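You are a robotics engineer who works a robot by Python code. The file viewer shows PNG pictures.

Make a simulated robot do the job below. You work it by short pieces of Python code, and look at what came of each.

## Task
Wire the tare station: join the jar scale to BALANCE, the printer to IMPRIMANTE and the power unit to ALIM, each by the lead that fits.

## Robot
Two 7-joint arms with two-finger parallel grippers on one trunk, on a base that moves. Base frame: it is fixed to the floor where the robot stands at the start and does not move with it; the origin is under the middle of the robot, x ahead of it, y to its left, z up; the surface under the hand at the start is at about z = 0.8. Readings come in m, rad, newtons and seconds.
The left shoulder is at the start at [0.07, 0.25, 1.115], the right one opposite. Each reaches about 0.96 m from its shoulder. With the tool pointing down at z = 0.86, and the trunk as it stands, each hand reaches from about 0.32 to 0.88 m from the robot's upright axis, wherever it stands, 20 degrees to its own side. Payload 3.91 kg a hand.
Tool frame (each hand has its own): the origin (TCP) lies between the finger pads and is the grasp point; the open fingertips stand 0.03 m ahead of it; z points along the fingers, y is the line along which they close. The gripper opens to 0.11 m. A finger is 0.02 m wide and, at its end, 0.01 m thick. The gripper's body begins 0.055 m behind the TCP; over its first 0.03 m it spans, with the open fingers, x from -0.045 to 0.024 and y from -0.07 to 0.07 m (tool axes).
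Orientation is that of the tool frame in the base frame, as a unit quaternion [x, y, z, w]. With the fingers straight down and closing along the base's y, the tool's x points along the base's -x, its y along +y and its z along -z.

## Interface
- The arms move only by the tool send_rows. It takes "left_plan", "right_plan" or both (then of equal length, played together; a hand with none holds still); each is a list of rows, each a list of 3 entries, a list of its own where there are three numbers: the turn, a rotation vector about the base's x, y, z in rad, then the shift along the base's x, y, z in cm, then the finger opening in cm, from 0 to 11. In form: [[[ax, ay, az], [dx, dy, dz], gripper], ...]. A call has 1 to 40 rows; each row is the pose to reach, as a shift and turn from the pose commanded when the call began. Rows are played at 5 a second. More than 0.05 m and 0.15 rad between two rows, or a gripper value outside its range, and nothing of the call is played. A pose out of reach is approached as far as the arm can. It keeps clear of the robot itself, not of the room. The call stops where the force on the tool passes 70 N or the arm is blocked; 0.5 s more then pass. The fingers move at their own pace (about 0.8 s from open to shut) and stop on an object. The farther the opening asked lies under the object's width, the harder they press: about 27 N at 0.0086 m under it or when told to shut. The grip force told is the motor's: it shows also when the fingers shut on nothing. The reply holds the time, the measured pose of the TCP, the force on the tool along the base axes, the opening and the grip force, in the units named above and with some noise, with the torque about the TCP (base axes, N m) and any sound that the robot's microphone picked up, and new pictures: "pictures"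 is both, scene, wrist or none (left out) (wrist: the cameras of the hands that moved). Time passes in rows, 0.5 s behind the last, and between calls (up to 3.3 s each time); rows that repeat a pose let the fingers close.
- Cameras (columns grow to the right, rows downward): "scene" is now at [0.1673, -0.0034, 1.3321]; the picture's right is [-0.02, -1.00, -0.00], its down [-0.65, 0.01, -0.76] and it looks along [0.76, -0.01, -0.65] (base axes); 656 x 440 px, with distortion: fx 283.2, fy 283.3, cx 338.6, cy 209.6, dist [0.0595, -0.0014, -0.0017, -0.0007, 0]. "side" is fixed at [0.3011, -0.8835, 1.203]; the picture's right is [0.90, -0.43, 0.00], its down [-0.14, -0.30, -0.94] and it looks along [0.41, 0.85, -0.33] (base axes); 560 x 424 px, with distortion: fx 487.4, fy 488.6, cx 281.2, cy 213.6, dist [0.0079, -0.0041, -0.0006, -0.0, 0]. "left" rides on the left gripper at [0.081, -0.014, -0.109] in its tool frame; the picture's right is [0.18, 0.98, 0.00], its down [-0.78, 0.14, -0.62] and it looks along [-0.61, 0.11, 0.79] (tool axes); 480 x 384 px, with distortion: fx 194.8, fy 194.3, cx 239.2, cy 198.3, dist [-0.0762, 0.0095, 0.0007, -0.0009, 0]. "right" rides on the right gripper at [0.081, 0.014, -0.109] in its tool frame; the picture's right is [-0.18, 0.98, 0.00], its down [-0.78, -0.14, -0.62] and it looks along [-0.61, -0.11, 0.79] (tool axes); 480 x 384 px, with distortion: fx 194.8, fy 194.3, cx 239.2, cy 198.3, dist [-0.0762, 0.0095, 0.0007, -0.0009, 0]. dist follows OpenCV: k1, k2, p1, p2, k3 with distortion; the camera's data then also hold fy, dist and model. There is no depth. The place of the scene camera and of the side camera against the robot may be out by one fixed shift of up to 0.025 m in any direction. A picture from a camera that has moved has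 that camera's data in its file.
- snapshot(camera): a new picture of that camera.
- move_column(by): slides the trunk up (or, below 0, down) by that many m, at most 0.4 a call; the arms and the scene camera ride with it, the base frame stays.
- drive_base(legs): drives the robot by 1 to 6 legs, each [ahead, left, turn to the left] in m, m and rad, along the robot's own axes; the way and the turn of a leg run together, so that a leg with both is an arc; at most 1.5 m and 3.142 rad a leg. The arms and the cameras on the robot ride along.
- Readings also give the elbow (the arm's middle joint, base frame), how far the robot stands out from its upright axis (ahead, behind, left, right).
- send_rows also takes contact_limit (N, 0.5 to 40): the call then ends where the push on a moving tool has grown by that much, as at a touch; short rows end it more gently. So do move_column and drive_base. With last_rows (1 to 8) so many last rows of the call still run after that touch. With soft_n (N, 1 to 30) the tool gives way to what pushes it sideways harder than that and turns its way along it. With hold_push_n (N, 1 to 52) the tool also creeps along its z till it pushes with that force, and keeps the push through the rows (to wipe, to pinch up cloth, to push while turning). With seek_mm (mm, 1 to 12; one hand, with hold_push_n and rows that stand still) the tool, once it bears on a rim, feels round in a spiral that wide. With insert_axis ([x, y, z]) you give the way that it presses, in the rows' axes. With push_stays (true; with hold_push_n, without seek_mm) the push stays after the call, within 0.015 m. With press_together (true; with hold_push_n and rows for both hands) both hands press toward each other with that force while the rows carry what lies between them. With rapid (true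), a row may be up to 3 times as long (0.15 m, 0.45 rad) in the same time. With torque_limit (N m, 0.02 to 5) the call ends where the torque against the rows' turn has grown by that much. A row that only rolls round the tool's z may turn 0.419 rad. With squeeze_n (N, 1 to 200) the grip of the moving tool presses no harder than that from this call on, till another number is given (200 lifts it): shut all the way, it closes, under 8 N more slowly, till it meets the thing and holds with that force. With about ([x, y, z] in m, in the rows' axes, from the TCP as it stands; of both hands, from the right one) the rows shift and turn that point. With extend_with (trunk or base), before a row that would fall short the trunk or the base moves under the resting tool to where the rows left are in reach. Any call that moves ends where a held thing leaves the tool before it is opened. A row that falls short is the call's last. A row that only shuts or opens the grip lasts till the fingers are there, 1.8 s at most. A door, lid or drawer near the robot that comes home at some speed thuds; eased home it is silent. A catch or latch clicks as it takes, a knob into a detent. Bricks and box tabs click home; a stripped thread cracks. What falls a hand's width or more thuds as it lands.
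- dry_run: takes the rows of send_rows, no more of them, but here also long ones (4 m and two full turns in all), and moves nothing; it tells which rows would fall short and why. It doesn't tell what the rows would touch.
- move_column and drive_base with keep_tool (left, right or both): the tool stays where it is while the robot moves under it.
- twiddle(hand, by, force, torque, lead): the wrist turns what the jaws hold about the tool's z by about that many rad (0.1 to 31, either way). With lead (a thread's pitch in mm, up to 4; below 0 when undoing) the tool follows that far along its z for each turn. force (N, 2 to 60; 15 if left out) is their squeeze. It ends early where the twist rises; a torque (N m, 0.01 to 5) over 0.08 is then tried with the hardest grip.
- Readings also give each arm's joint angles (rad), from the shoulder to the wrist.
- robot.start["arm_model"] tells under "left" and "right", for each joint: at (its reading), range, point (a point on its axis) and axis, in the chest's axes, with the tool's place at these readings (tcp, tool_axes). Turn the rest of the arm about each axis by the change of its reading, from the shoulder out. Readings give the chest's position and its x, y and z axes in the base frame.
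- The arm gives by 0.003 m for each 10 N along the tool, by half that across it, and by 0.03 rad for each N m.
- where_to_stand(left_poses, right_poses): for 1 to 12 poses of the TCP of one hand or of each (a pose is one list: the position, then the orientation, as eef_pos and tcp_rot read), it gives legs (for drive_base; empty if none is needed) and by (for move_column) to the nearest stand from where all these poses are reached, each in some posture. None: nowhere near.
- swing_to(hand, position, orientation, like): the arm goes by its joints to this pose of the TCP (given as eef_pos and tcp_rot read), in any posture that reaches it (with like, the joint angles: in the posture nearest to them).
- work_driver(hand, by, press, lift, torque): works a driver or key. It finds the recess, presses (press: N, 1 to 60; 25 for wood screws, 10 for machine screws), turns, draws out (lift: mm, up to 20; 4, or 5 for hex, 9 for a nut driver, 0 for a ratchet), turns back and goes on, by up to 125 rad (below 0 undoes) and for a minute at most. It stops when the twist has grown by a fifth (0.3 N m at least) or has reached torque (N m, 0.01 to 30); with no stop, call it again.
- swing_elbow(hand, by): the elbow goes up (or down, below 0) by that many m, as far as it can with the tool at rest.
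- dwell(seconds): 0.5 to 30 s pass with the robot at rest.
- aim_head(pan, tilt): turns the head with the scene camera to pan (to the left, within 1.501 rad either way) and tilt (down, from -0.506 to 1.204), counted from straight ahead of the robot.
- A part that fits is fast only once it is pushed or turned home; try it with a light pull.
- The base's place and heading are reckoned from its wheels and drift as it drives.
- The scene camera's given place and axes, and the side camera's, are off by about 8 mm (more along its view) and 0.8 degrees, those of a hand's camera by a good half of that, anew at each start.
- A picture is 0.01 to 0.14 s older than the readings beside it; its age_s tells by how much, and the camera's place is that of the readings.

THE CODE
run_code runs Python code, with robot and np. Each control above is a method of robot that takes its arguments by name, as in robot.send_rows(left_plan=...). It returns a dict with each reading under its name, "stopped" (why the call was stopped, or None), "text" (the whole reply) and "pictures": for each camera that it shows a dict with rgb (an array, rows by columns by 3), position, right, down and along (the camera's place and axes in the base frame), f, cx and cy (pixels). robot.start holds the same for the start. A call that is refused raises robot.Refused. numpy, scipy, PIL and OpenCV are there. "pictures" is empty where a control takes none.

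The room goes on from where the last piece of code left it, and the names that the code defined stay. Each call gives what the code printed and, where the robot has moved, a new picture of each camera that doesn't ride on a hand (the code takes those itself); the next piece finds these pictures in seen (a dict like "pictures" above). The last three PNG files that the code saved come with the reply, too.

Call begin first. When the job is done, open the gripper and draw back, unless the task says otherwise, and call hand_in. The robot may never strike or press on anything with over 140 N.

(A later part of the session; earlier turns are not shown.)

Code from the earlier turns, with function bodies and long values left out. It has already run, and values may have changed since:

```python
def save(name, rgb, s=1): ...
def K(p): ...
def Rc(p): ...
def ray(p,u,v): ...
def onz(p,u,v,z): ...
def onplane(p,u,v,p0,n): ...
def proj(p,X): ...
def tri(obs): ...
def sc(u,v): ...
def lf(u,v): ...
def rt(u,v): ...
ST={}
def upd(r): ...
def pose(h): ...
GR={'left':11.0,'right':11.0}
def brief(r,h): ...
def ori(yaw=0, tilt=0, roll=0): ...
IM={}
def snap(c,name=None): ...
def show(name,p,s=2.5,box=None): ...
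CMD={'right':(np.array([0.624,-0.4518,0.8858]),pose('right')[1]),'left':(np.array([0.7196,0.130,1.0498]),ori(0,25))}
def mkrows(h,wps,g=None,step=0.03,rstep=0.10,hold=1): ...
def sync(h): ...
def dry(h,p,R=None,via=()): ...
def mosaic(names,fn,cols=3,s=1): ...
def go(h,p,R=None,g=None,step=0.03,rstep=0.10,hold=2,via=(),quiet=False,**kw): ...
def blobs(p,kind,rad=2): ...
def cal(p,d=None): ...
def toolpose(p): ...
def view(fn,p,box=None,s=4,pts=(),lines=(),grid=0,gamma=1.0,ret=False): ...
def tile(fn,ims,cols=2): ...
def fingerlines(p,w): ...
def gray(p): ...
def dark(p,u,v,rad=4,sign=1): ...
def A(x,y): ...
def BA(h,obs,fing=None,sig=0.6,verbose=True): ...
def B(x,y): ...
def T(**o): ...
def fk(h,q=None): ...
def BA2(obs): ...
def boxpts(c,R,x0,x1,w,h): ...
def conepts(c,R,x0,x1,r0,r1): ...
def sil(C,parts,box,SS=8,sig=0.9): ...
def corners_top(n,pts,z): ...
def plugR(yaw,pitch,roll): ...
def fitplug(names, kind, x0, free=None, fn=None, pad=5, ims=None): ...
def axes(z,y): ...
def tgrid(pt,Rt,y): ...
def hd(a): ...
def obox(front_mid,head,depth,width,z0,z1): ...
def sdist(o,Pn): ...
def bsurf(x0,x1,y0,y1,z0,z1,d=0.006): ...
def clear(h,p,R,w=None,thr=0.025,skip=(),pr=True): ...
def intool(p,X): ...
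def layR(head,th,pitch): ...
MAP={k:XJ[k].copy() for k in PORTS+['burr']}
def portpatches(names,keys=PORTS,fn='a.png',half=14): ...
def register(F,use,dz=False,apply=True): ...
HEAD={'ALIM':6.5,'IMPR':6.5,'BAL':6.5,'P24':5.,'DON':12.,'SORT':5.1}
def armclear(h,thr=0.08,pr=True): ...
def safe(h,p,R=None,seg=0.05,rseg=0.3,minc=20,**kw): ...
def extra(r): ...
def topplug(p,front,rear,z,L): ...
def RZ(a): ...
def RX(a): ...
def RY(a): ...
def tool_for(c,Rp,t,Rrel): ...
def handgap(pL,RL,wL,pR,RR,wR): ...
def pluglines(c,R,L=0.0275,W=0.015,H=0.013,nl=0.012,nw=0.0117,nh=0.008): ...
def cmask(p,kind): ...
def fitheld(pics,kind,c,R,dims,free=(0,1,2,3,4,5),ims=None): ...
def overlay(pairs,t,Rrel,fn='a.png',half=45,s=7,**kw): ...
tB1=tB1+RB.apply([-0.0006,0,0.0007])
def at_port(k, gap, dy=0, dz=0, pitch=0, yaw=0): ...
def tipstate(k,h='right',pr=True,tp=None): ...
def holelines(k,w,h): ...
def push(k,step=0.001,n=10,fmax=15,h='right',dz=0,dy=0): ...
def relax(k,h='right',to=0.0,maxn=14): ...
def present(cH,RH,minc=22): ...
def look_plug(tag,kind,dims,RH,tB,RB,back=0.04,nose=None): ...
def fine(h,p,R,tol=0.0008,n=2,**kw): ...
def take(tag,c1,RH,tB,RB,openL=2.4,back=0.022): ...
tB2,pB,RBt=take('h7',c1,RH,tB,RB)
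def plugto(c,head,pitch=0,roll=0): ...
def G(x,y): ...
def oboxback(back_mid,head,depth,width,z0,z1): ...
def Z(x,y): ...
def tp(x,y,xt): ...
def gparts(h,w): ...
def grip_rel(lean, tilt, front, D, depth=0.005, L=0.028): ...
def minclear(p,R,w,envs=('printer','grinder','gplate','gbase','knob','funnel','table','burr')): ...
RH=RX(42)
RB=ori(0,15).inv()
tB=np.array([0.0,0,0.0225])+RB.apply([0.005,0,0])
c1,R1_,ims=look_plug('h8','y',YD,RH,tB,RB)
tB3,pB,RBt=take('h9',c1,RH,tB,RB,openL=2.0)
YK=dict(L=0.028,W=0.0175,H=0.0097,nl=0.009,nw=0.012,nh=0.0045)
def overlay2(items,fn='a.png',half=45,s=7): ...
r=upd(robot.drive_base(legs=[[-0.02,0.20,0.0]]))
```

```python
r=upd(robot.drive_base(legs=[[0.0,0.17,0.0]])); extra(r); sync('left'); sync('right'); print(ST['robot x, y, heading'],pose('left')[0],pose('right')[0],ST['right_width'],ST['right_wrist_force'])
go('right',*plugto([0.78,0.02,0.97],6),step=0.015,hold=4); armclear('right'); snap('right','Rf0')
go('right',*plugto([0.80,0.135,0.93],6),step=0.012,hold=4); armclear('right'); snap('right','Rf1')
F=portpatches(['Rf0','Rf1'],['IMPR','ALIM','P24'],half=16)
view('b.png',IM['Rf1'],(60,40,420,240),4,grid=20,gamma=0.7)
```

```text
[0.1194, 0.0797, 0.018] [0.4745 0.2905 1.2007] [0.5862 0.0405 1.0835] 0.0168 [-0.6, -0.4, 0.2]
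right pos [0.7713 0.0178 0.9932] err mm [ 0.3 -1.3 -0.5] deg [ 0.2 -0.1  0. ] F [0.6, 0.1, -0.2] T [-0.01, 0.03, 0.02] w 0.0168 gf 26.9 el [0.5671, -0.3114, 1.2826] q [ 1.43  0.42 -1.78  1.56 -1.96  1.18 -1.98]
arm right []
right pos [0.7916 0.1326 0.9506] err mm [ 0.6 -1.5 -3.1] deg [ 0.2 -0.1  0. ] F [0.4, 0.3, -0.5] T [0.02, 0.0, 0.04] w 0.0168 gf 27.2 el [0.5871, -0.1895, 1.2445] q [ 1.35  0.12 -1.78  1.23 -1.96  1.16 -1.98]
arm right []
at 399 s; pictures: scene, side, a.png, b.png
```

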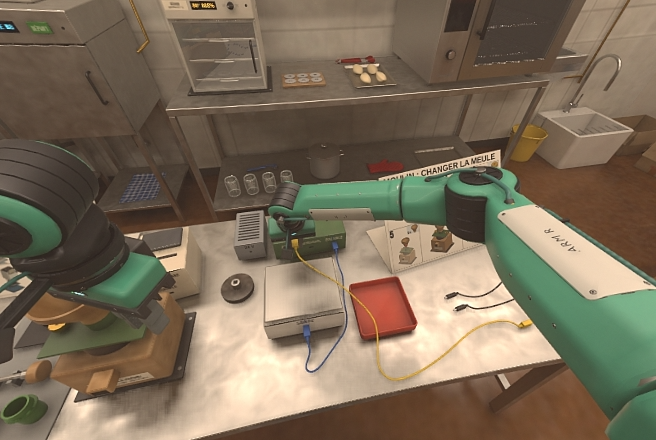

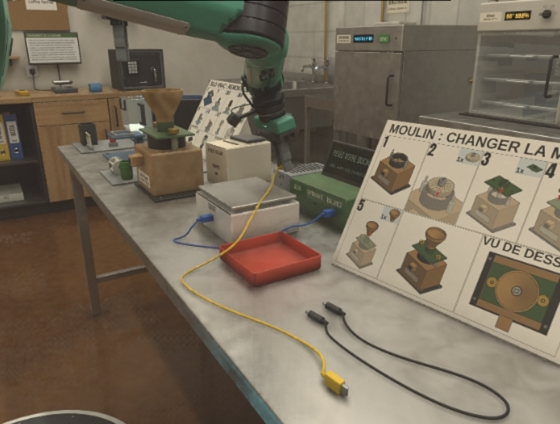

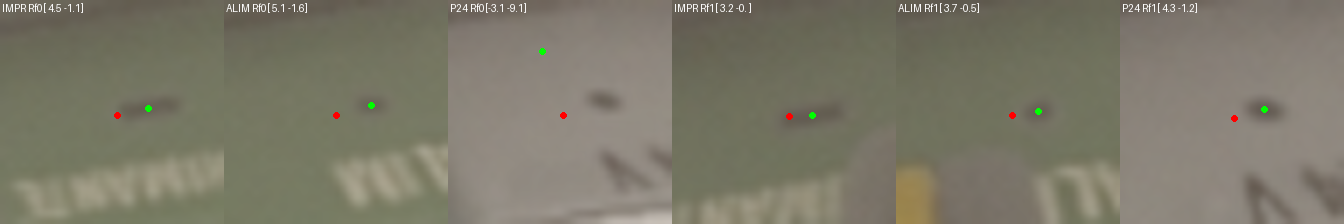

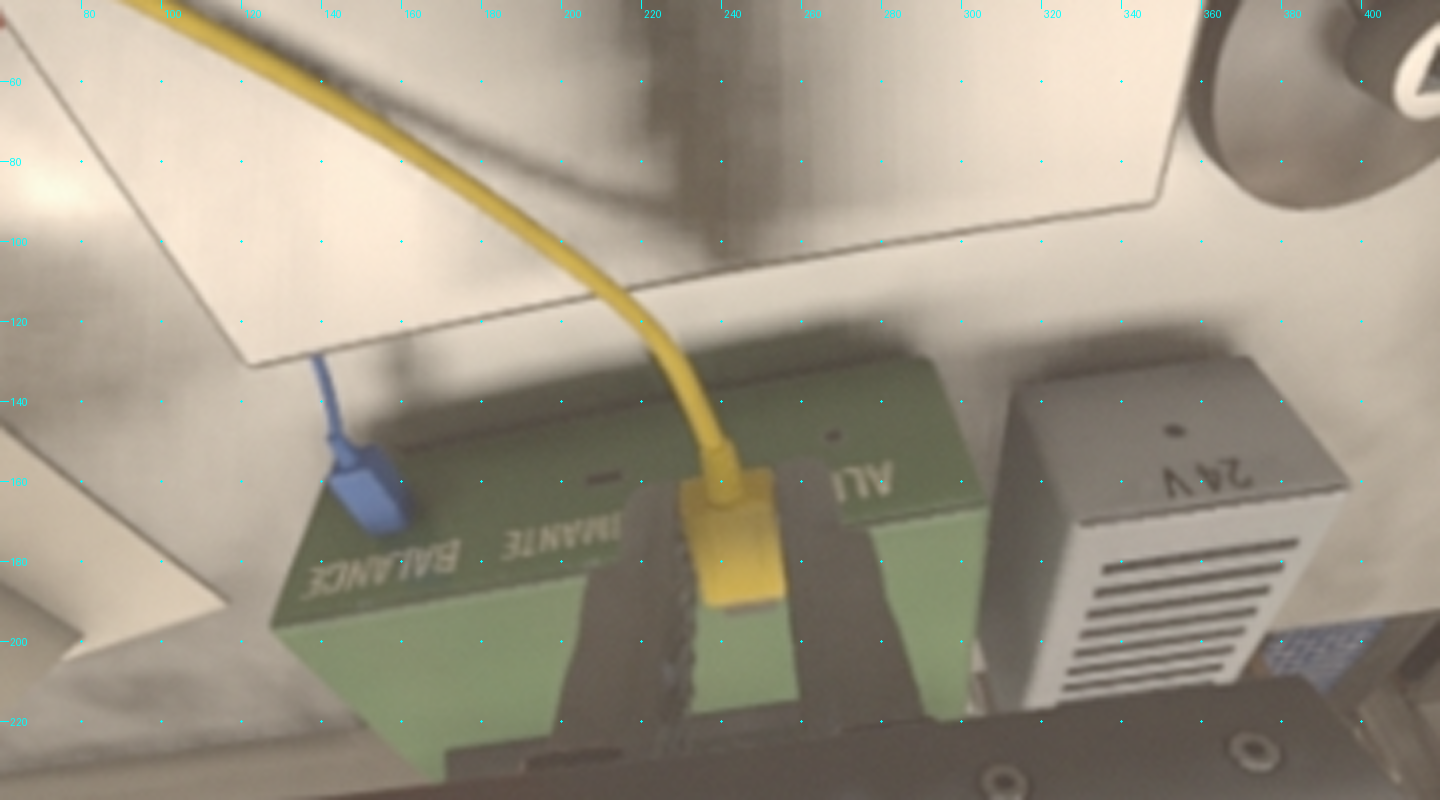

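```python
register(F,[('IMPR','Rf0'),('ALIM','Rf0'),('IMPR','Rf1'),('ALIM','Rf1'),('P24','Rf1')])
print(MAP,HEAD)
MAP['IMPR'][2]=0.8403
for g_ in(0.011,-0.009): clear('right',*at_port('IMPR',g_),0.017,thr=0.03)
pv,Rv=at_port('IMPR',0.011)
go('right',pv+[-0.003,0,0.07],Rv,step=0.012)
r=go('right',pv,Rv,step=0.005,contact_limit=5); assert not r['stopped']
fine('right',pv,Rv); tipstate('IMPR'); armclear('right'); snap('right','m1')
tile('a.png',[view(None,IM['m1'],(200,140,290,240),7,ret=True,lines=l_,gamma=0.6,grid=10) for l_ in([],holelines('IMPR',0.013,0.0057))])
```

```text
shift mm [-1.199   5.5507  0.0004] deg 0.17151808085641387 res [-0.8  0.3 -1.3  0.7  0.9 -0.9  0.6 -0.6  0.2 -0. ]
{'ALIM': array([0.8508, 0.1678, 0.8404]), 'IMPR': array([0.8594, 0.0933, 0.8409]), 'BAL': array([0.868 , 0.0205, 0.841 ]), 'P24': array([0.8595, 0.2812, 0.8403]), 'DON': array([0.7384, 0.4747, 0.8405]), 'SORT': array([0.6069, 0.1122, 0.8402]), 'burr': array([0.7535, 0.3102, 0.8397])} {'ALIM': np.float64(6.637968362290112), 'IMPR': np.float64(6.637968362290112), 'BAL': np.float64(6.637968362290112), 'P24': np.float64(5.137968362290112), 'DON': np.float64(12.571518080856414), 'SORT': np.float64(5.237968362290111)}
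clear [(18, 'fing', 'scale'), (20, 'rail', 'scale'), (26, 'fing', 'term')]
clear [(6, 'fing', 'term'), (27, 'rail', 'scale')]
right pos [0.8136 0.0893 0.9326] err mm [-0.   1.  -1.4] deg [ 0.1  0.  -0.2] F [-0.6, -0.6, -0.3] T [0.0, 0.0, 0.02] w 0.0168 gf 26.6 el [0.5783, -0.2192, 1.2385] q [ 1.33  0.18 -1.79  1.2  -1.95  1.1  -2.08]
right pos [0.8179 0.0889 0.8632] err mm [ 1.3  0.6 -0.8] deg [ 0.1  0.  -0.2] F [0.8, 0.2, 0.6] T [0.0, 0.01, 0.0] w 0.0168 gf 27.7 el [0.5707, -0.1977, 1.1996] q [ 1.23  0.12 -1.82  1.05 -1.98  1.   -2.12]
right fine err [-0.3 -0.6  0.3] [0.  0.2 0.3] F [0.8, 1.0, -0.2]
tip rel port mm [-11.5  -0.4   0.3] rpy [0.  0.2 0.3] F port axes [ 0.9  0.9 -0.2]
arm right [(71, 'fore2', 'poster')]
at 407 s; pictures: scene, side, a.png
```

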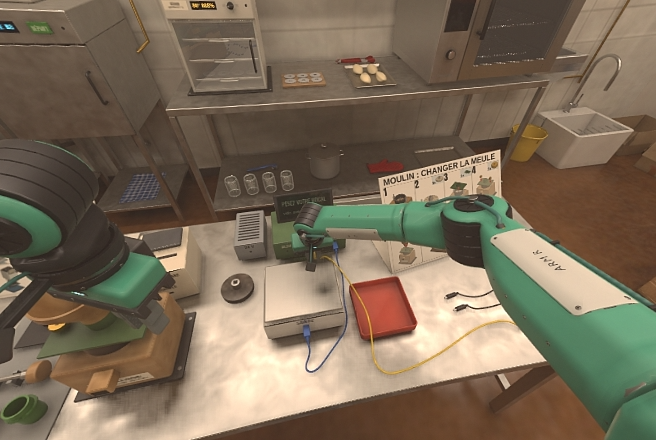

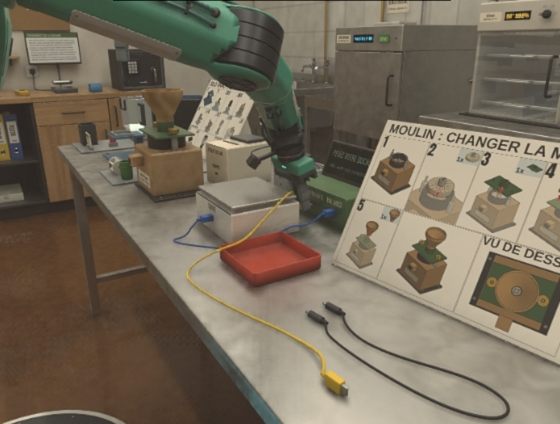

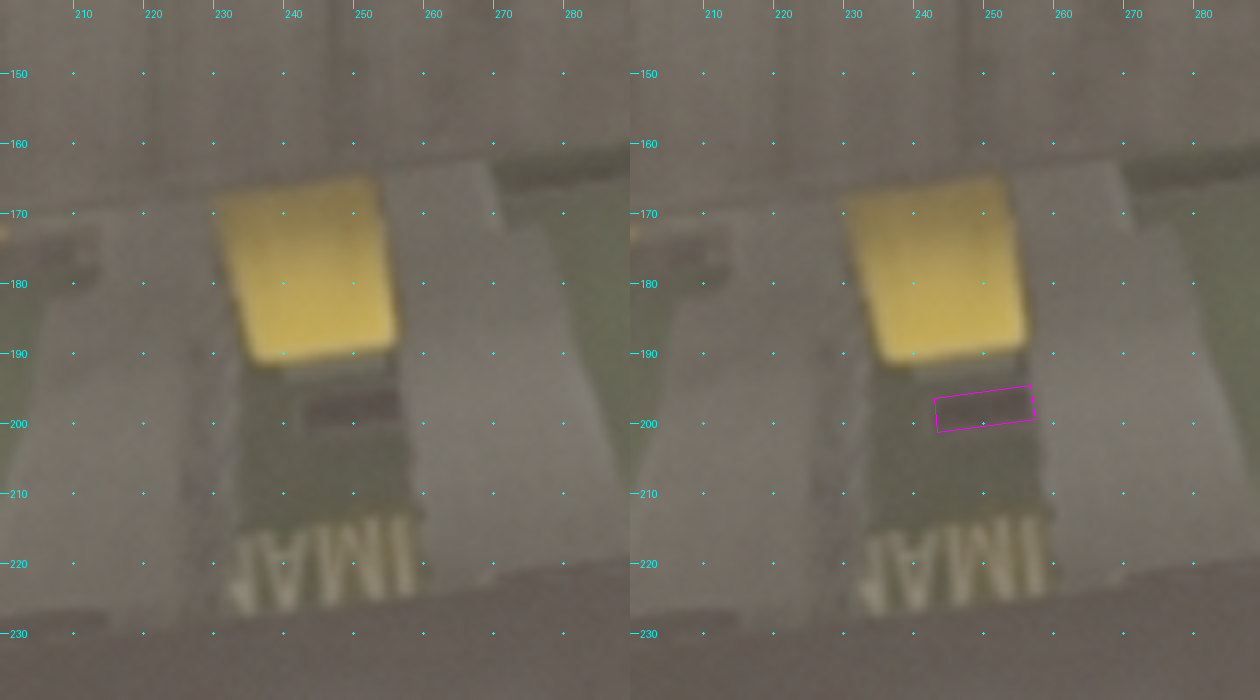

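```python
fine('right',*at_port('IMPR',0.003),step=0.003); tipstate('IMPR'); snap('right','m2')
r=go('right',CMD['right'][0]+0.014*hd(HEAD['IMPR']),CMD['right'][1],step=0.001,hold=2,contact_limit=6); tipstate('IMPR')
snap('right','m3')
tile('a.png',[view(None,IM[n],(200,140,290,240),7,ret=True,gamma=0.6,grid=10) for n in('m2','m3')])
```

```text
right fine err [-0.6  1.6  0.8] [-0.1 -0.3 -0.2] F [0.5, -0.1, -0.2]
tip rel port mm [-3.3  1.5  1. ] rpy [-0.2 -0.3 -0.2] F port axes [ 0.5 -0.2 -0.2]
RESYNC stopped in row 9 (right hand): the force on the tool changed by as much as was asked; the commanded pose now lies on the row's line, as far along as the tool got [-0.0099 -0.0003  0.0002] [-0.0015  0.0046  0.0011]
right pos [0.8286 0.0905 0.8642] err mm [-9.9 -0.3  0.2] deg [-0.1  0.3  0.1] F [-0.2, 0.6, 0.1] T [0.05, 0.03, 0.04] w 0.0168 gf 27.3 el [0.5691, -0.1878, 1.2005] q [ 1.23  0.1  -1.81  0.98 -1.95  1.   -2.17]
  >> stopped in row 9 (right hand): the force on the tool changed by as much as was asked; the commanded pose now lies on the row's line, as far along as the tool got
tip rel port mm [1.  0.8 0.1] rpy [-0.1  0.3  0.1] F port axes [-0.1  0.6  0.1]
at 412 s; pictures: scene, side, a.png
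```

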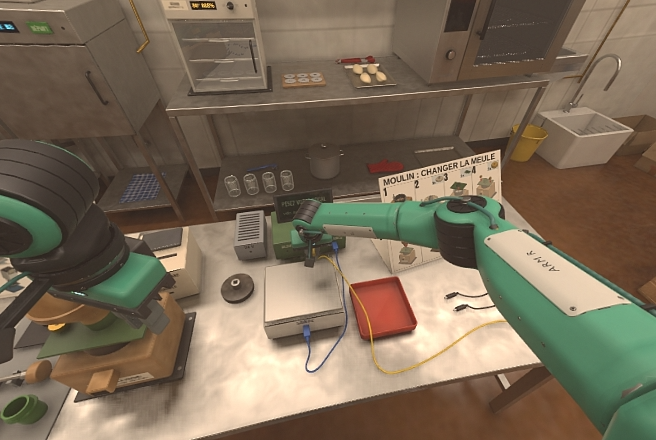

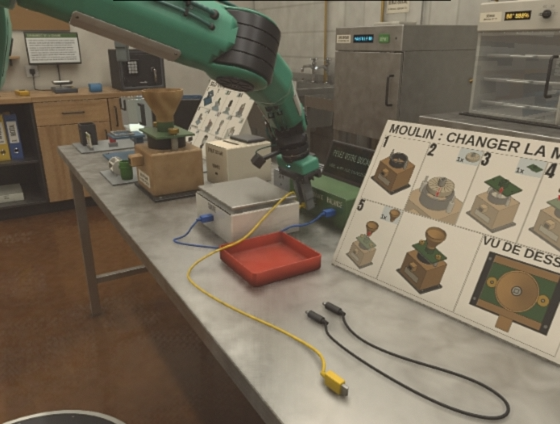

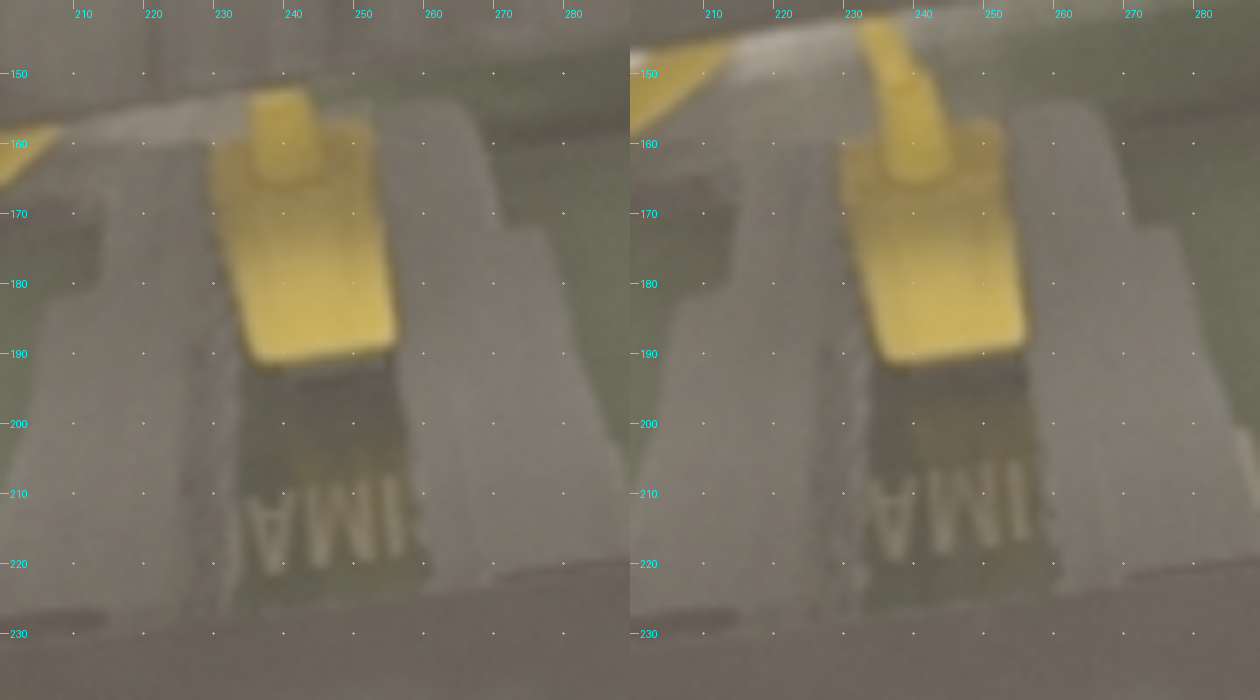

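```python
def seek(k,mm=2,F=15,h='right',nrows=6):
    rows=[[[0,0,0],[0,0,0],GR[h]]]*nrows
    r=upd(robot.send_rows(**{h+'_plan':rows},hold_push_n=F,seek_mm=mm,insert_axis=hd(HEAD[k]).tolist())); extra(r); sync(h); tipstate(k,h); print('w',r[h+'_width'])
    return r
r=seek('IMPR',2,15)
snap('right','m4')
tile('a.png',[view(None,IM[n],(200,140,290,240),7,ret=True,gamma=0.6,grid=10) for n in('m3','m4')])
```

```text
>> the right tool went since the first touch: [0.0057, 0.0006, 0.0003]
  >> heard: snap
  >> stopped in row 6 (right hand): it sank and bears again, or is held from two sides; the commanded pose is now the measured one
tip rel port mm [ 5.9  0.4 -0.2] rpy [ 1.  1. -0.] F port axes [-0.2  0.4 -0.3]
w 0.0168
at 424 s; pictures: scene, side, a.png
```

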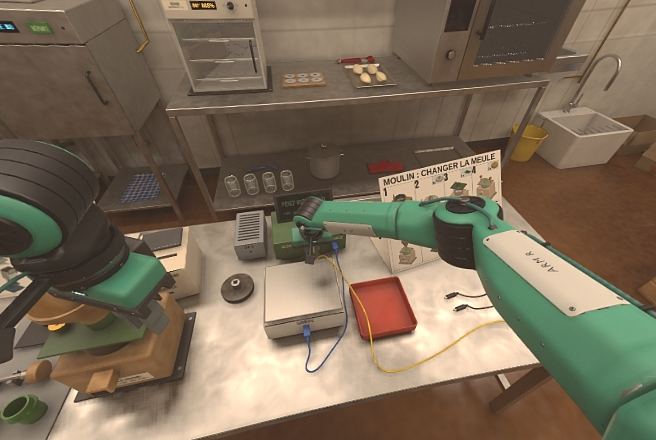

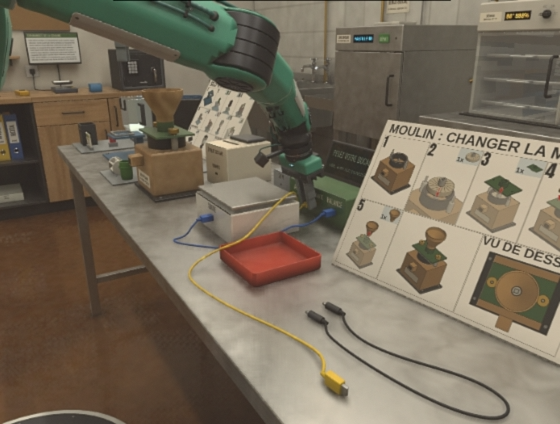

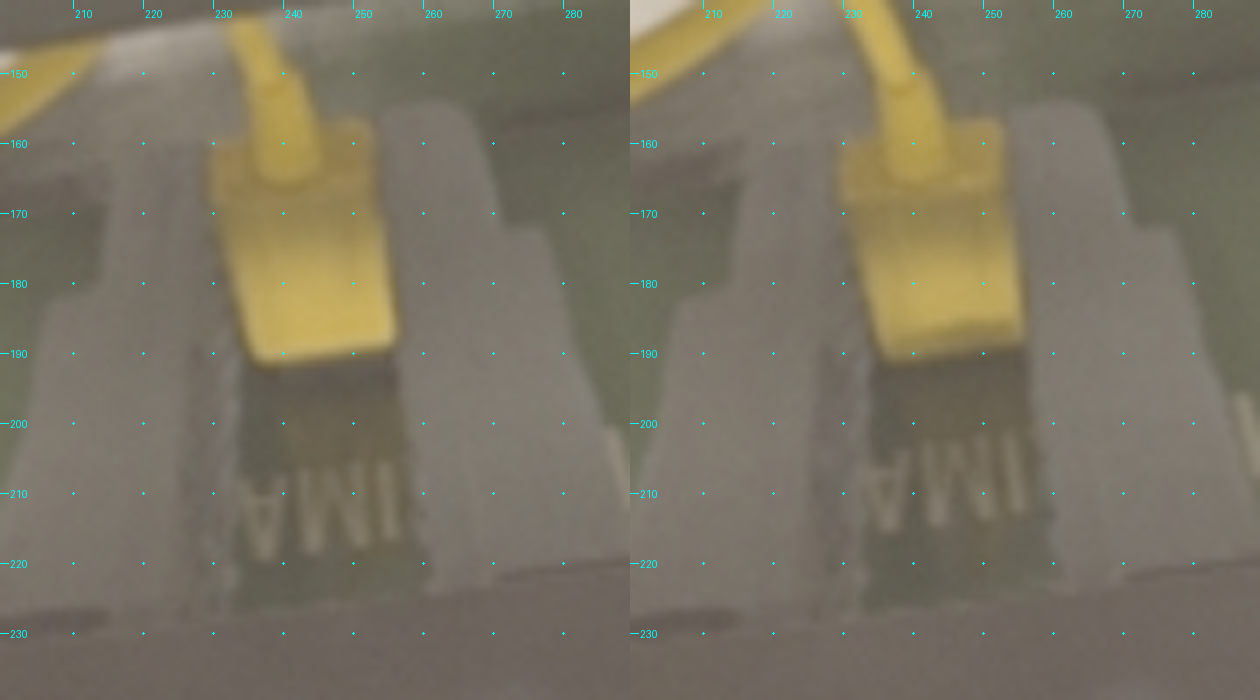

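```python
lg=push('IMPR',step=0.002,n=8,fmax=15)
relax('IMPR',to=2.5)
```

```text
tip rel port mm [ 5.9  0.4 -0.2] rpy [ 1.1  1.1 -0.3] F port axes [-5.  -1.6  0.4]
tip rel port mm [ 6.5  0.1 -0.5] rpy [ 1.   1.5 -0.2] F port axes [-10.1  -2.3   2.7]
tip rel port mm [ 6.6  0.2 -0.5] rpy [ 1.   1.5 -0. ] F port axes [-14.7  -3.3   5. ]
tip rel port mm [ 6.7  0.1 -0.6] rpy [ 1.   1.8 -0. ] F port axes [-20.7  -2.5   6.6]
tip rel port mm [ 6.7  0.2 -0.6] rpy [ 1.   1.6 -0. ] F port axes [-14.9  -2.4   4.7]
tip rel port mm [ 6.7  0.2 -0.5] rpy [ 1.   1.1 -0. ] F port axes [-6.2 -1.   2.9]
tip rel port mm [ 6.6  0.2 -0.4] rpy [ 1.1  0.8 -0. ] F port axes [ 3.5  0.6 -0.3]
at 430 s; pictures: scene, side
```

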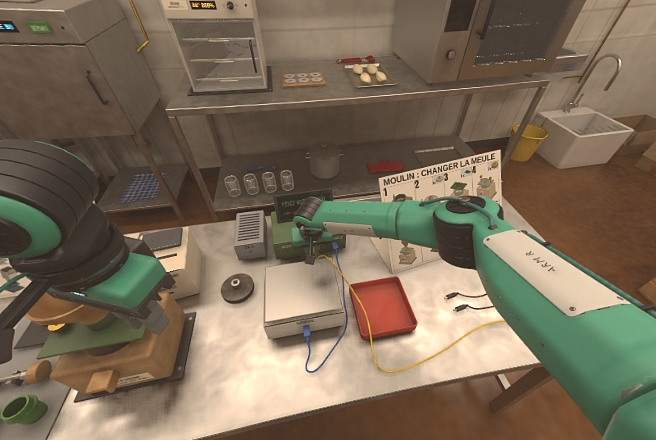

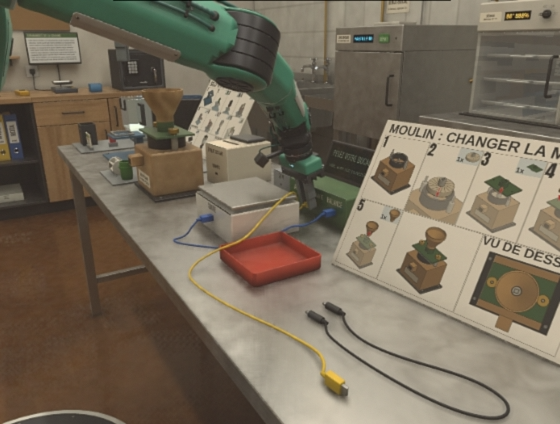

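```python
go('right',CMD['right'][0]+0.0012*hd(HEAD['IMPR']),CMD['right'][1],hold=2); tipstate('IMPR')
go('right',*CMD['right'],g=2.8,hold=1)
p0,R0=CMD['right']
go('right',p0+R0.apply([0,0,-0.04]),R0,step=0.012,hold=0,quiet=True)
go('right',p0+[-0.01,0,0.09],R0,step=0.015,hold=0,quiet=True)
pv=np.array([0.852,0.025,0.945]); Rv=ori(-83,0); clear('right',pv,Rv,0.09,thr=0.04)
safe('right',pv+[0,0,0.02],Rv,minc=15); go('right',pv,Rv,g=9,hold=4); snap('right','j4')
view('a.png',IM['j4'],(170,40,330,200),7,gamma=0.7,grid=20)
```

```text
right pos [0.8346 0.0901 0.864 ] err mm [ 0.5 -0.2 -0.3] deg [ 0.  -0.2 -0. ] F [3.0, 0.6, 0.3] T [0.0, -0.07, 0.03] w 0.0168 gf 26.8 el [0.5684, -0.1813, 1.1984] q [ 1.23  0.09 -1.8   0.95 -1.92  0.99 -2.21]
tip rel port mm [ 6.7  0.1 -0.4] rpy [ 1.   0.8 -0. ] F port axes [3.  0.2 0.3]
right pos [0.8354 0.0897 0.8635] err mm [ 1.3 -0.6 -0.8] deg [ 0.  -0.1 -0. ] F [-0.2, 0.3, -0.8] T [0.0, 0.0, -0.02] w 0.0279 gf 0.0 el [0.5672, -0.1821, 1.1998] q [ 1.23  0.09 -1.8   0.96 -1.92  1.   -2.21]
clear [(28, 'fing', 'scale'), (34, 'fing', 'screen'), (34, 'fing', 'term')]
right pos [0.8534 0.0248 0.9647] err mm [ 1.4 -0.2 -0.3] deg [-0.1  0.1  0.3] F [0.6, 0.8, -0.1] T [0.0, 0.03, 0.0] w 0.0279 gf 0.1 el [0.5799, -0.2184, 1.2401] q [ 1.32  0.18 -1.6   0.93 -1.73  1.36 -0.91]
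arm right []
right pos [0.8535 0.0246 0.9452] err mm [ 1.5 -0.4  0.2] deg [-0.2 -0.1 -0.2] F [0.2, 0.1, -0.2] T [0.0, 0.01, -0.01] w 0.0903 gf 0.1 el [0.5795, -0.2137, 1.2273] q [ 1.3   0.17 -1.61  0.9  -1.74  1.33 -0.92]
at 442 s; pictures: scene, side, a.png
```

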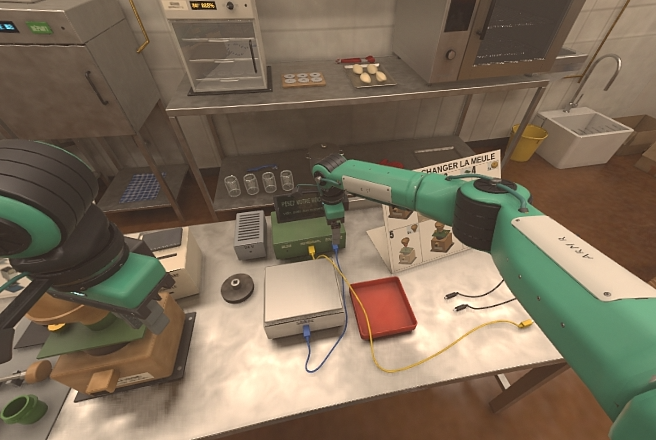

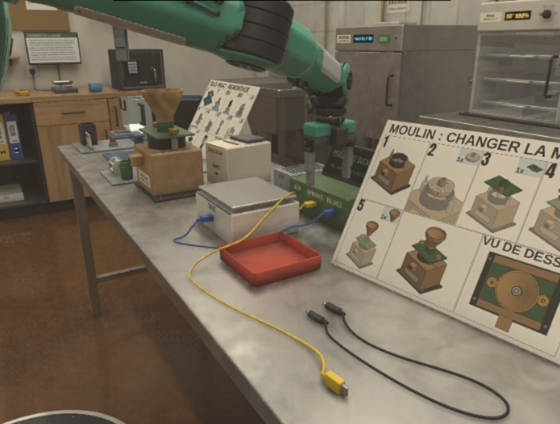

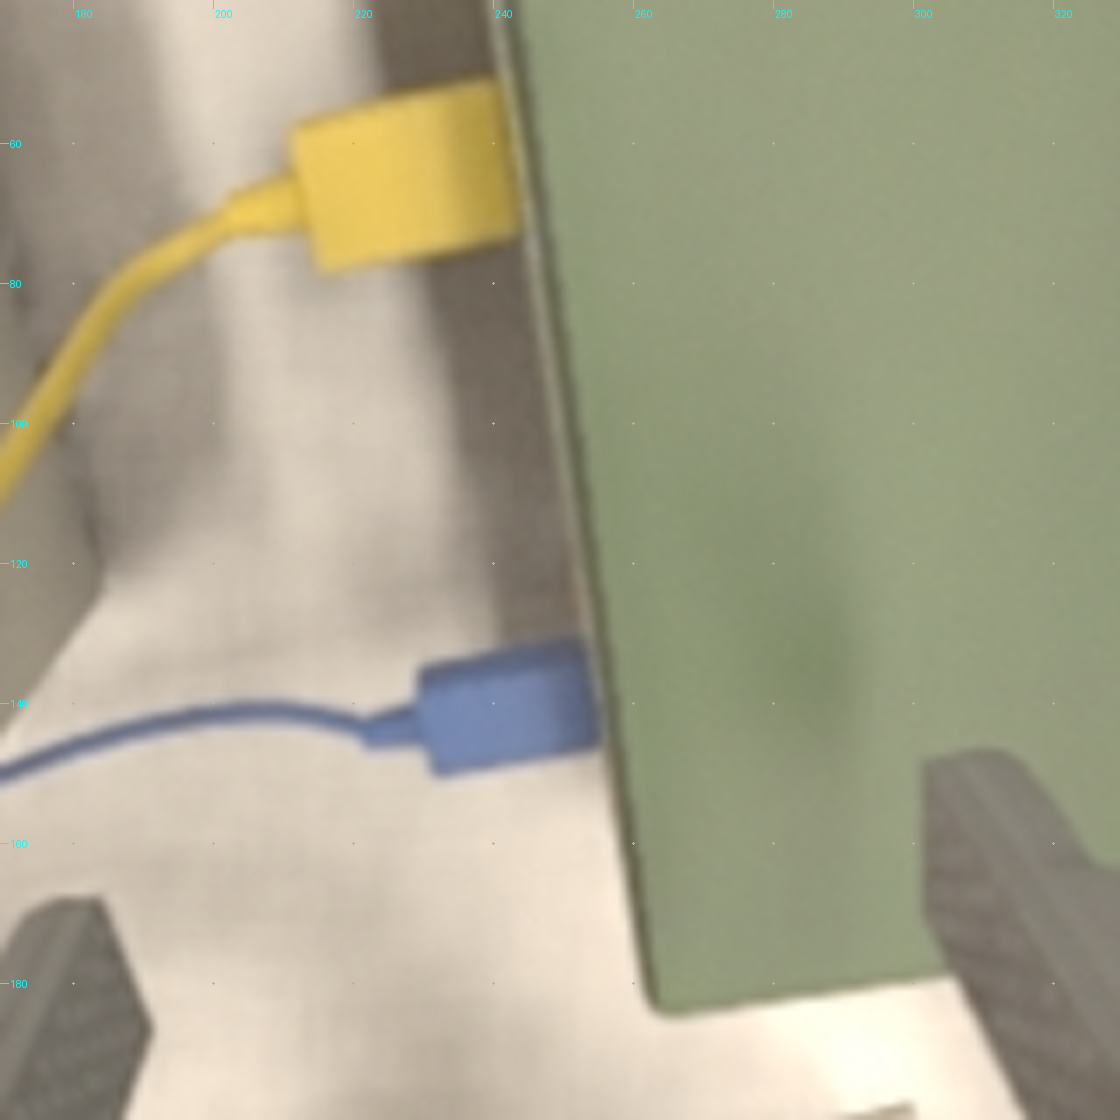

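```python
go('right',[0.80,0.02,1.08],ori(-60,0),g=2.6,quiet=True)
for front in(1,0):
  for lean in(36,40,44,48,52,56,60):
    best=None; dep=0.0101*np.sin(np.radians(lean-29.7))+0.003
    for tilt in(-3,0,3,6,9,12):
      for D in(0.020,0.022,0.024,0.026,0.028):
        t,Rr=grip_rel(lean,tilt,front,D,dep); HELD=dict(t=t,R=Rr,L=0.028,nl=0.007)
        a=minclear(*at_port('DON',0.002),0.018,envs=('printer','grinder','gplate','table')); b=minclear(*at_port('DON',-0.007),0.018,envs=('printer','grinder','gplate','table'))
        m=min(a[0][0],b[0][0])
        if best is None or m>best[0]: best=(float(m),tilt,D,[(float(x),y,z) for x,y,z in a[:2]],[(float(x),y,z) for x,y,z in b[:2]])
    print(front,lean,best)
```

```text
1 36 (0.3, 0, 0.026, [(0.3, 'rail', 'grinder'), (1.5, 'motor', 'grinder')], [(1.4, 'motor', 'grinder'), (2.0, 'hous', 'printer')])
1 40 (0.8, 0, 0.026, [(0.8, 'rail', 'grinder'), (6.3, 'motor', 'grinder')], [(2.0, 'hous', 'printer'), (2.0, 'rail', 'printer')])
1 44 (1.2, 0, 0.026, [(1.2, 'rail', 'grinder'), (9.6, 'hous', 'grinder')], [(2.0, 'hous', 'printer'), (2.0, 'rail', 'printer')])
1 48 (1.7, 0, 0.026, [(1.7, 'rail', 'grinder'), (10.5, 'fing', 'grinder')], [(2.0, 'hous', 'printer'), (2.0, 'rail', 'printer')])
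1 52 (2.1, 3, 0.022, [(2.1, 'rail', 'grinder'), (11.1, 'rail', 'printer')], [(2.1, 'rail', 'printer'), (3.1, 'hous', 'printer')])
1 56 (2.0, 0, 0.026, [(2.7, 'rail', 'grinder'), (10.6, 'fing', 'grinder')], [(2.0, 'hous', 'printer'), (2.0, 'rail', 'printer')])
1 60 (3.3, 0, 0.028, [(3.3, 'rail', 'grinder'), (8.7, 'fing', 'grinder')], [(4.0, 'hous', 'printer'), (4.0, 'rail', 'printer')])
0 36 (-8.8, 6, 0.028, [(-8.8, 'rail', 'grinder'), (0.9, 'motor', 'printer')], [(-8.1, 'motor', 'printer'), (-1.2, 'rail', 'grinder')])
0 40 (-8.4, 6, 0.028, [(-8.4, 'rail', 'grinder'), (0.8, 'motor', 'printer')], [(-8.2, 'motor', 'printer'), (-0.6, 'rail', 'grinder')])
0 44 (-8.2, 6, 0.028, [(-8.2, 'rail', 'grinder'), (0.8, 'motor', 'printer')], [(-8.2, 'motor', 'printer'), (-0.1, 'rail', 'grinder')])
0 48 (-7.3, 9, 0.026, [(-7.3, 'rail', 'grinder'), (3.2, 'motor', 'printer')], [(-5.8, 'motor', 'printer'), (-1.6, 'rail', 'grinder')])
0 52 (-4.2, 9, 0.02, [(-3.8, 'rail', 'grinder'), (-2.9, 'motor', 'printer')], [(-4.2, 'motor', 'printer'), (4.7, 'rail', 'grinder')])
0 56 (-2.0, 6, 0.022, [(-1.3, 'motor', 'printer'), (-1.3, 'rail', 'grinder')], [(-2.0, 'motor', 'printer'), (6.1, 'rail', 'printer')])
0 60 (1.2, 6, 0.028, [(1.2, 'rail', 'grinder'), (2.6, 'motor', 'printer')], [(1.8, 'motor', 'printer'), (2.3, 'rail', 'grinder')])
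at 443 s; pictures: scene, side
```

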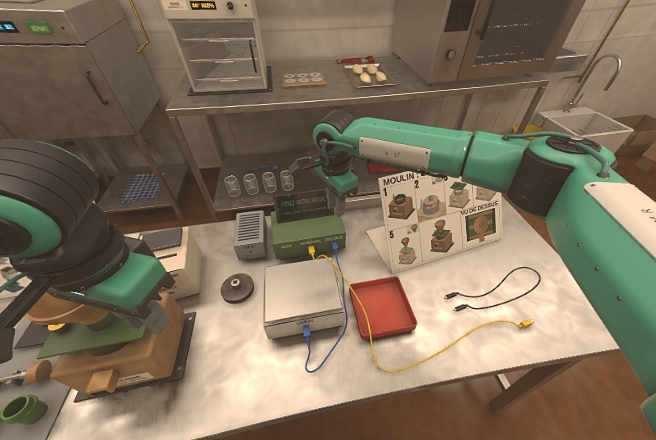

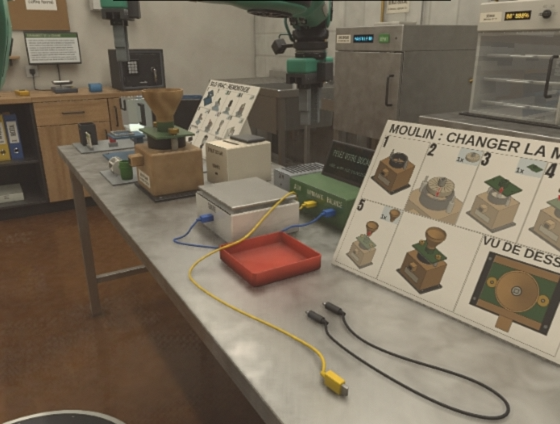

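```python
go('right',[0.62,-0.05,1.10],ori(0,0),g=9,quiet=True)
r=upd(robot.drive_base(legs=[[0.02,0.24,0.0]])); extra(r); sync('left'); sync('right'); print(ST['robot x, y, heading'],pose('left')[0],pose('right')[0])
vs=[([0.76,0.30,1.02],(35,20,0)),([0.715,0.36,0.95],(50,30,0)),([0.70,0.355,0.905],(55,45,0))]
for p_,o in vs: clear('right',np.array(p_),ori(*o),0.09,thr=0.03); dry('right',np.array(p_),ori(*o))
```

```text
[0.1341, 0.3192, 0.016] [0.4903 0.5331 1.201 ] [0.6349 0.1923 1.0983]
clear []
every row is in reach
clear [(15, 'fing', 'grinder'), (25, 'fing', 'gplate')]
every row is in reach
clear [(17, 'fing', 'grinder'), (25, 'cam', 'scale')]
every row is in reach
at 448 s; pictures: scene, side
```

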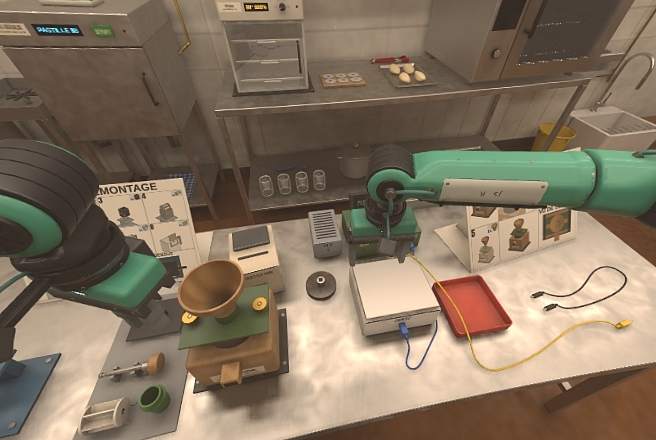

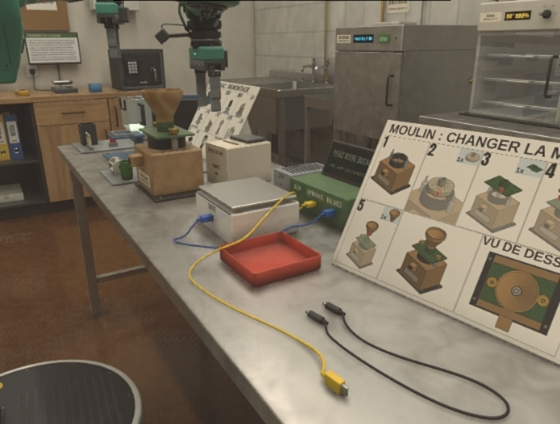

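```python
safe('right',[0.76,0.30,1.02],ori(35,20,0),seg=0.08); snap('right','Rg0')
safe('right',[0.74,0.31,0.97],ori(35,35,0),seg=0.08); snap('right','Rg1')
F=portpatches(['Rg0','Rg1'],['ALIM','P24','DON'],half=16)
tile('b.png',[view(None,IM[n],(0,0,480,220),3,grid=20,ret=True,gamma=0.8) for n in ['Rg0','Rg1']],1)
```

```text
right pos [0.7582 0.2966 1.0195] err mm [-1.8 -3.4 -0.5] deg [0.3 0.2 0. ] F [0.3, 0.3, 0.4] T [0.02, -0.03, 0.01] w 0.0897 gf 0.1 el [0.5745, -0.0817, 1.2635] q [ 1.37  0.46 -1.66  1.68 -2.    1.14 -2.42]
arm right []
right pos [0.7396 0.3084 0.9689] err mm [-0.4 -1.6 -1.1] deg [-0.2  0.2 -0.1] F [-0.6, 0.3, 0.0] T [0.0, 0.01, 0.02] w 0.0897 gf 0.1 el [0.5484, -0.1016, 1.2141] q [ 1.22  0.51 -1.69  1.78 -2.43  0.95 -2.19]
arm right []
at 453 s; pictures: scene, side, a.png, b.png
```

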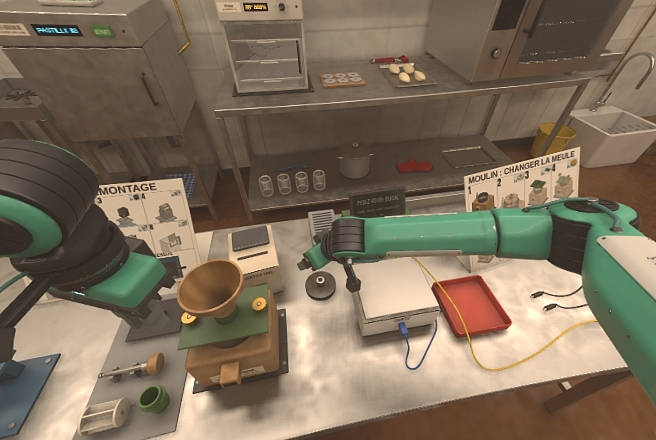

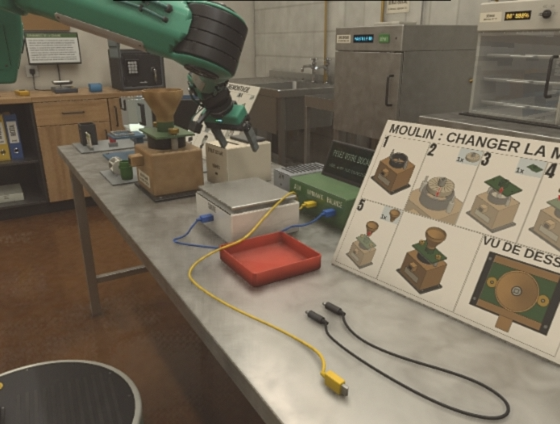

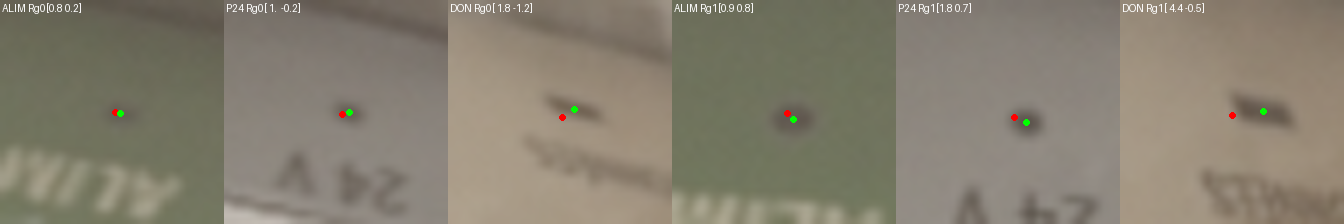

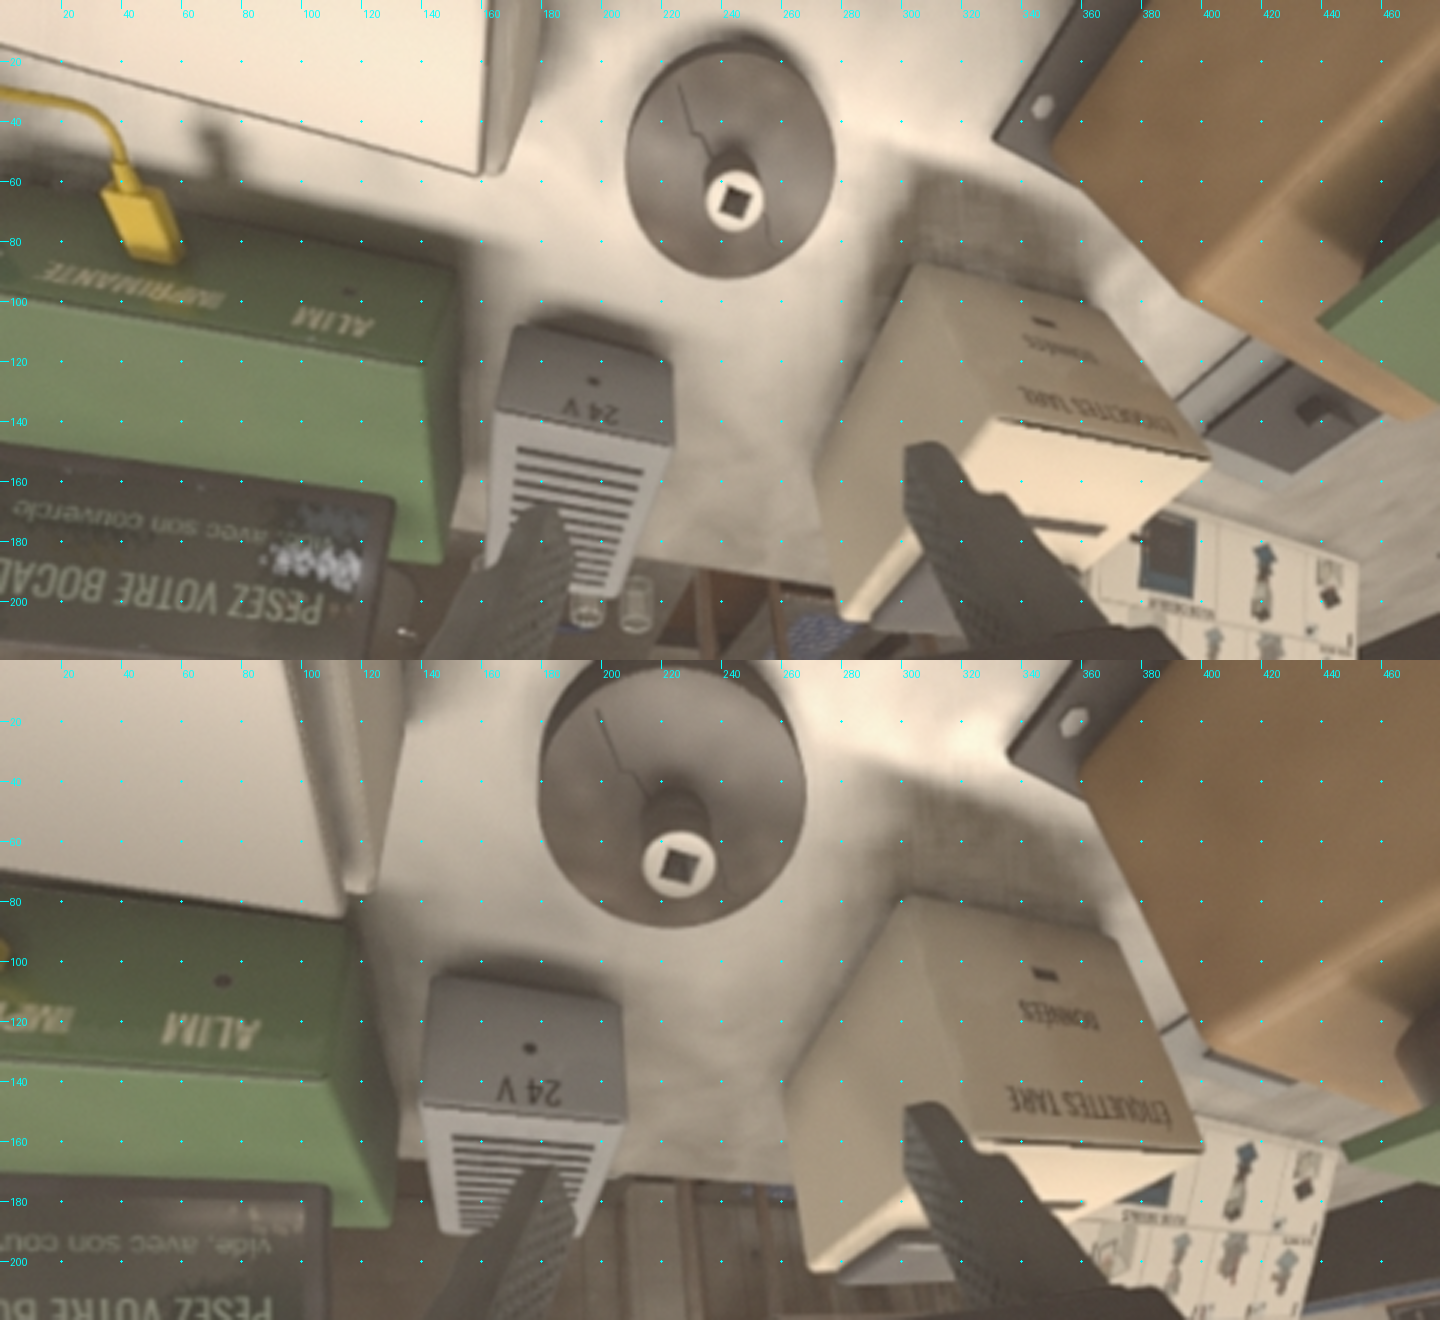

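```python
register(F,[(k,n) for k in('ALIM','P24','DON') for n in('Rg0','Rg1')])
ps=[snap('right') for i in range(5)]
print(np.array([q['position'] for q in ps]),np.array([q['along'] for q in ps]))
vs=[([0.72,0.37,0.955],(50,28,0)),([0.715,0.365,0.915],(52,38,0))]
for i,(p_,o) in enumerate(vs):
    cl=clear('right',np.array(p_),ori(*o),0.06,thr=0.03); assert not cl or cl[0][0]>12
    if i==0: go('right',*CMD['right'],g=6,hold=0,quiet=True)
    safe('right',p_,ori(*o)); snap('right','Rg%d'%(i+2))
F=portpatches(['Rg2','Rg3'],['P24','DON'],half=16)
tile('b.png',[view(None,IM[n],(0,0,480,220),3,grid=20,ret=True,gamma=0.8) for n in ['Rg2','Rg3']],1)
```

```text
shift mm [-1.5349  1.4422  0.0015] deg 0.5143547857695526 res [ 0.6  0.   0.9 -0.6  0.4 -0.1 -0.3 -1.   0.1 -0.3 -2.1 -0.9]
[[0.6255 0.2465 1.0161]
 [0.6255 0.2465 1.0161]
 [0.6255 0.2465 1.0161]
 [0.6255 0.2465 1.0161]
 [0.6255 0.2465 1.0161]] [[ 0.8383  0.4536 -0.3026]
 [ 0.8383  0.4536 -0.3026]
 [ 0.8383  0.4536 -0.3026]
 [ 0.8383  0.4536 -0.3026]
 [ 0.8383  0.4536 -0.3026]]
clear [(27, 'fing', 'grinder')]
right pos [0.7199 0.369  0.9535] err mm [-0.1 -1.  -1.5] deg [-0.1  0.2  0.3] F [0.1, -0.1, 0.5] T [0.02, 0.0, -0.01] w 0.0598 gf 0.1 el [0.5765, -0.0447, 1.2221] q [ 1.28  0.36 -1.76  1.67 -2.18  0.9  -2.49]
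arm right []
clear [(25, 'fing', 'grinder')]
right pos [0.7146 0.364  0.9147] err mm [-0.4 -1.  -0.3] deg [-0.   0.2 -0.2] F [0.0, 0.3, -0.9] T [0.02, 0.02, -0.02] w 0.0598 gf 0.0 el [0.5511, -0.0723, 1.1843] q [ 1.15  0.42 -1.75  1.68 -2.44  0.72 -2.43]
arm right []
at 457 s; pictures: scene, side, a.png, b.png
```

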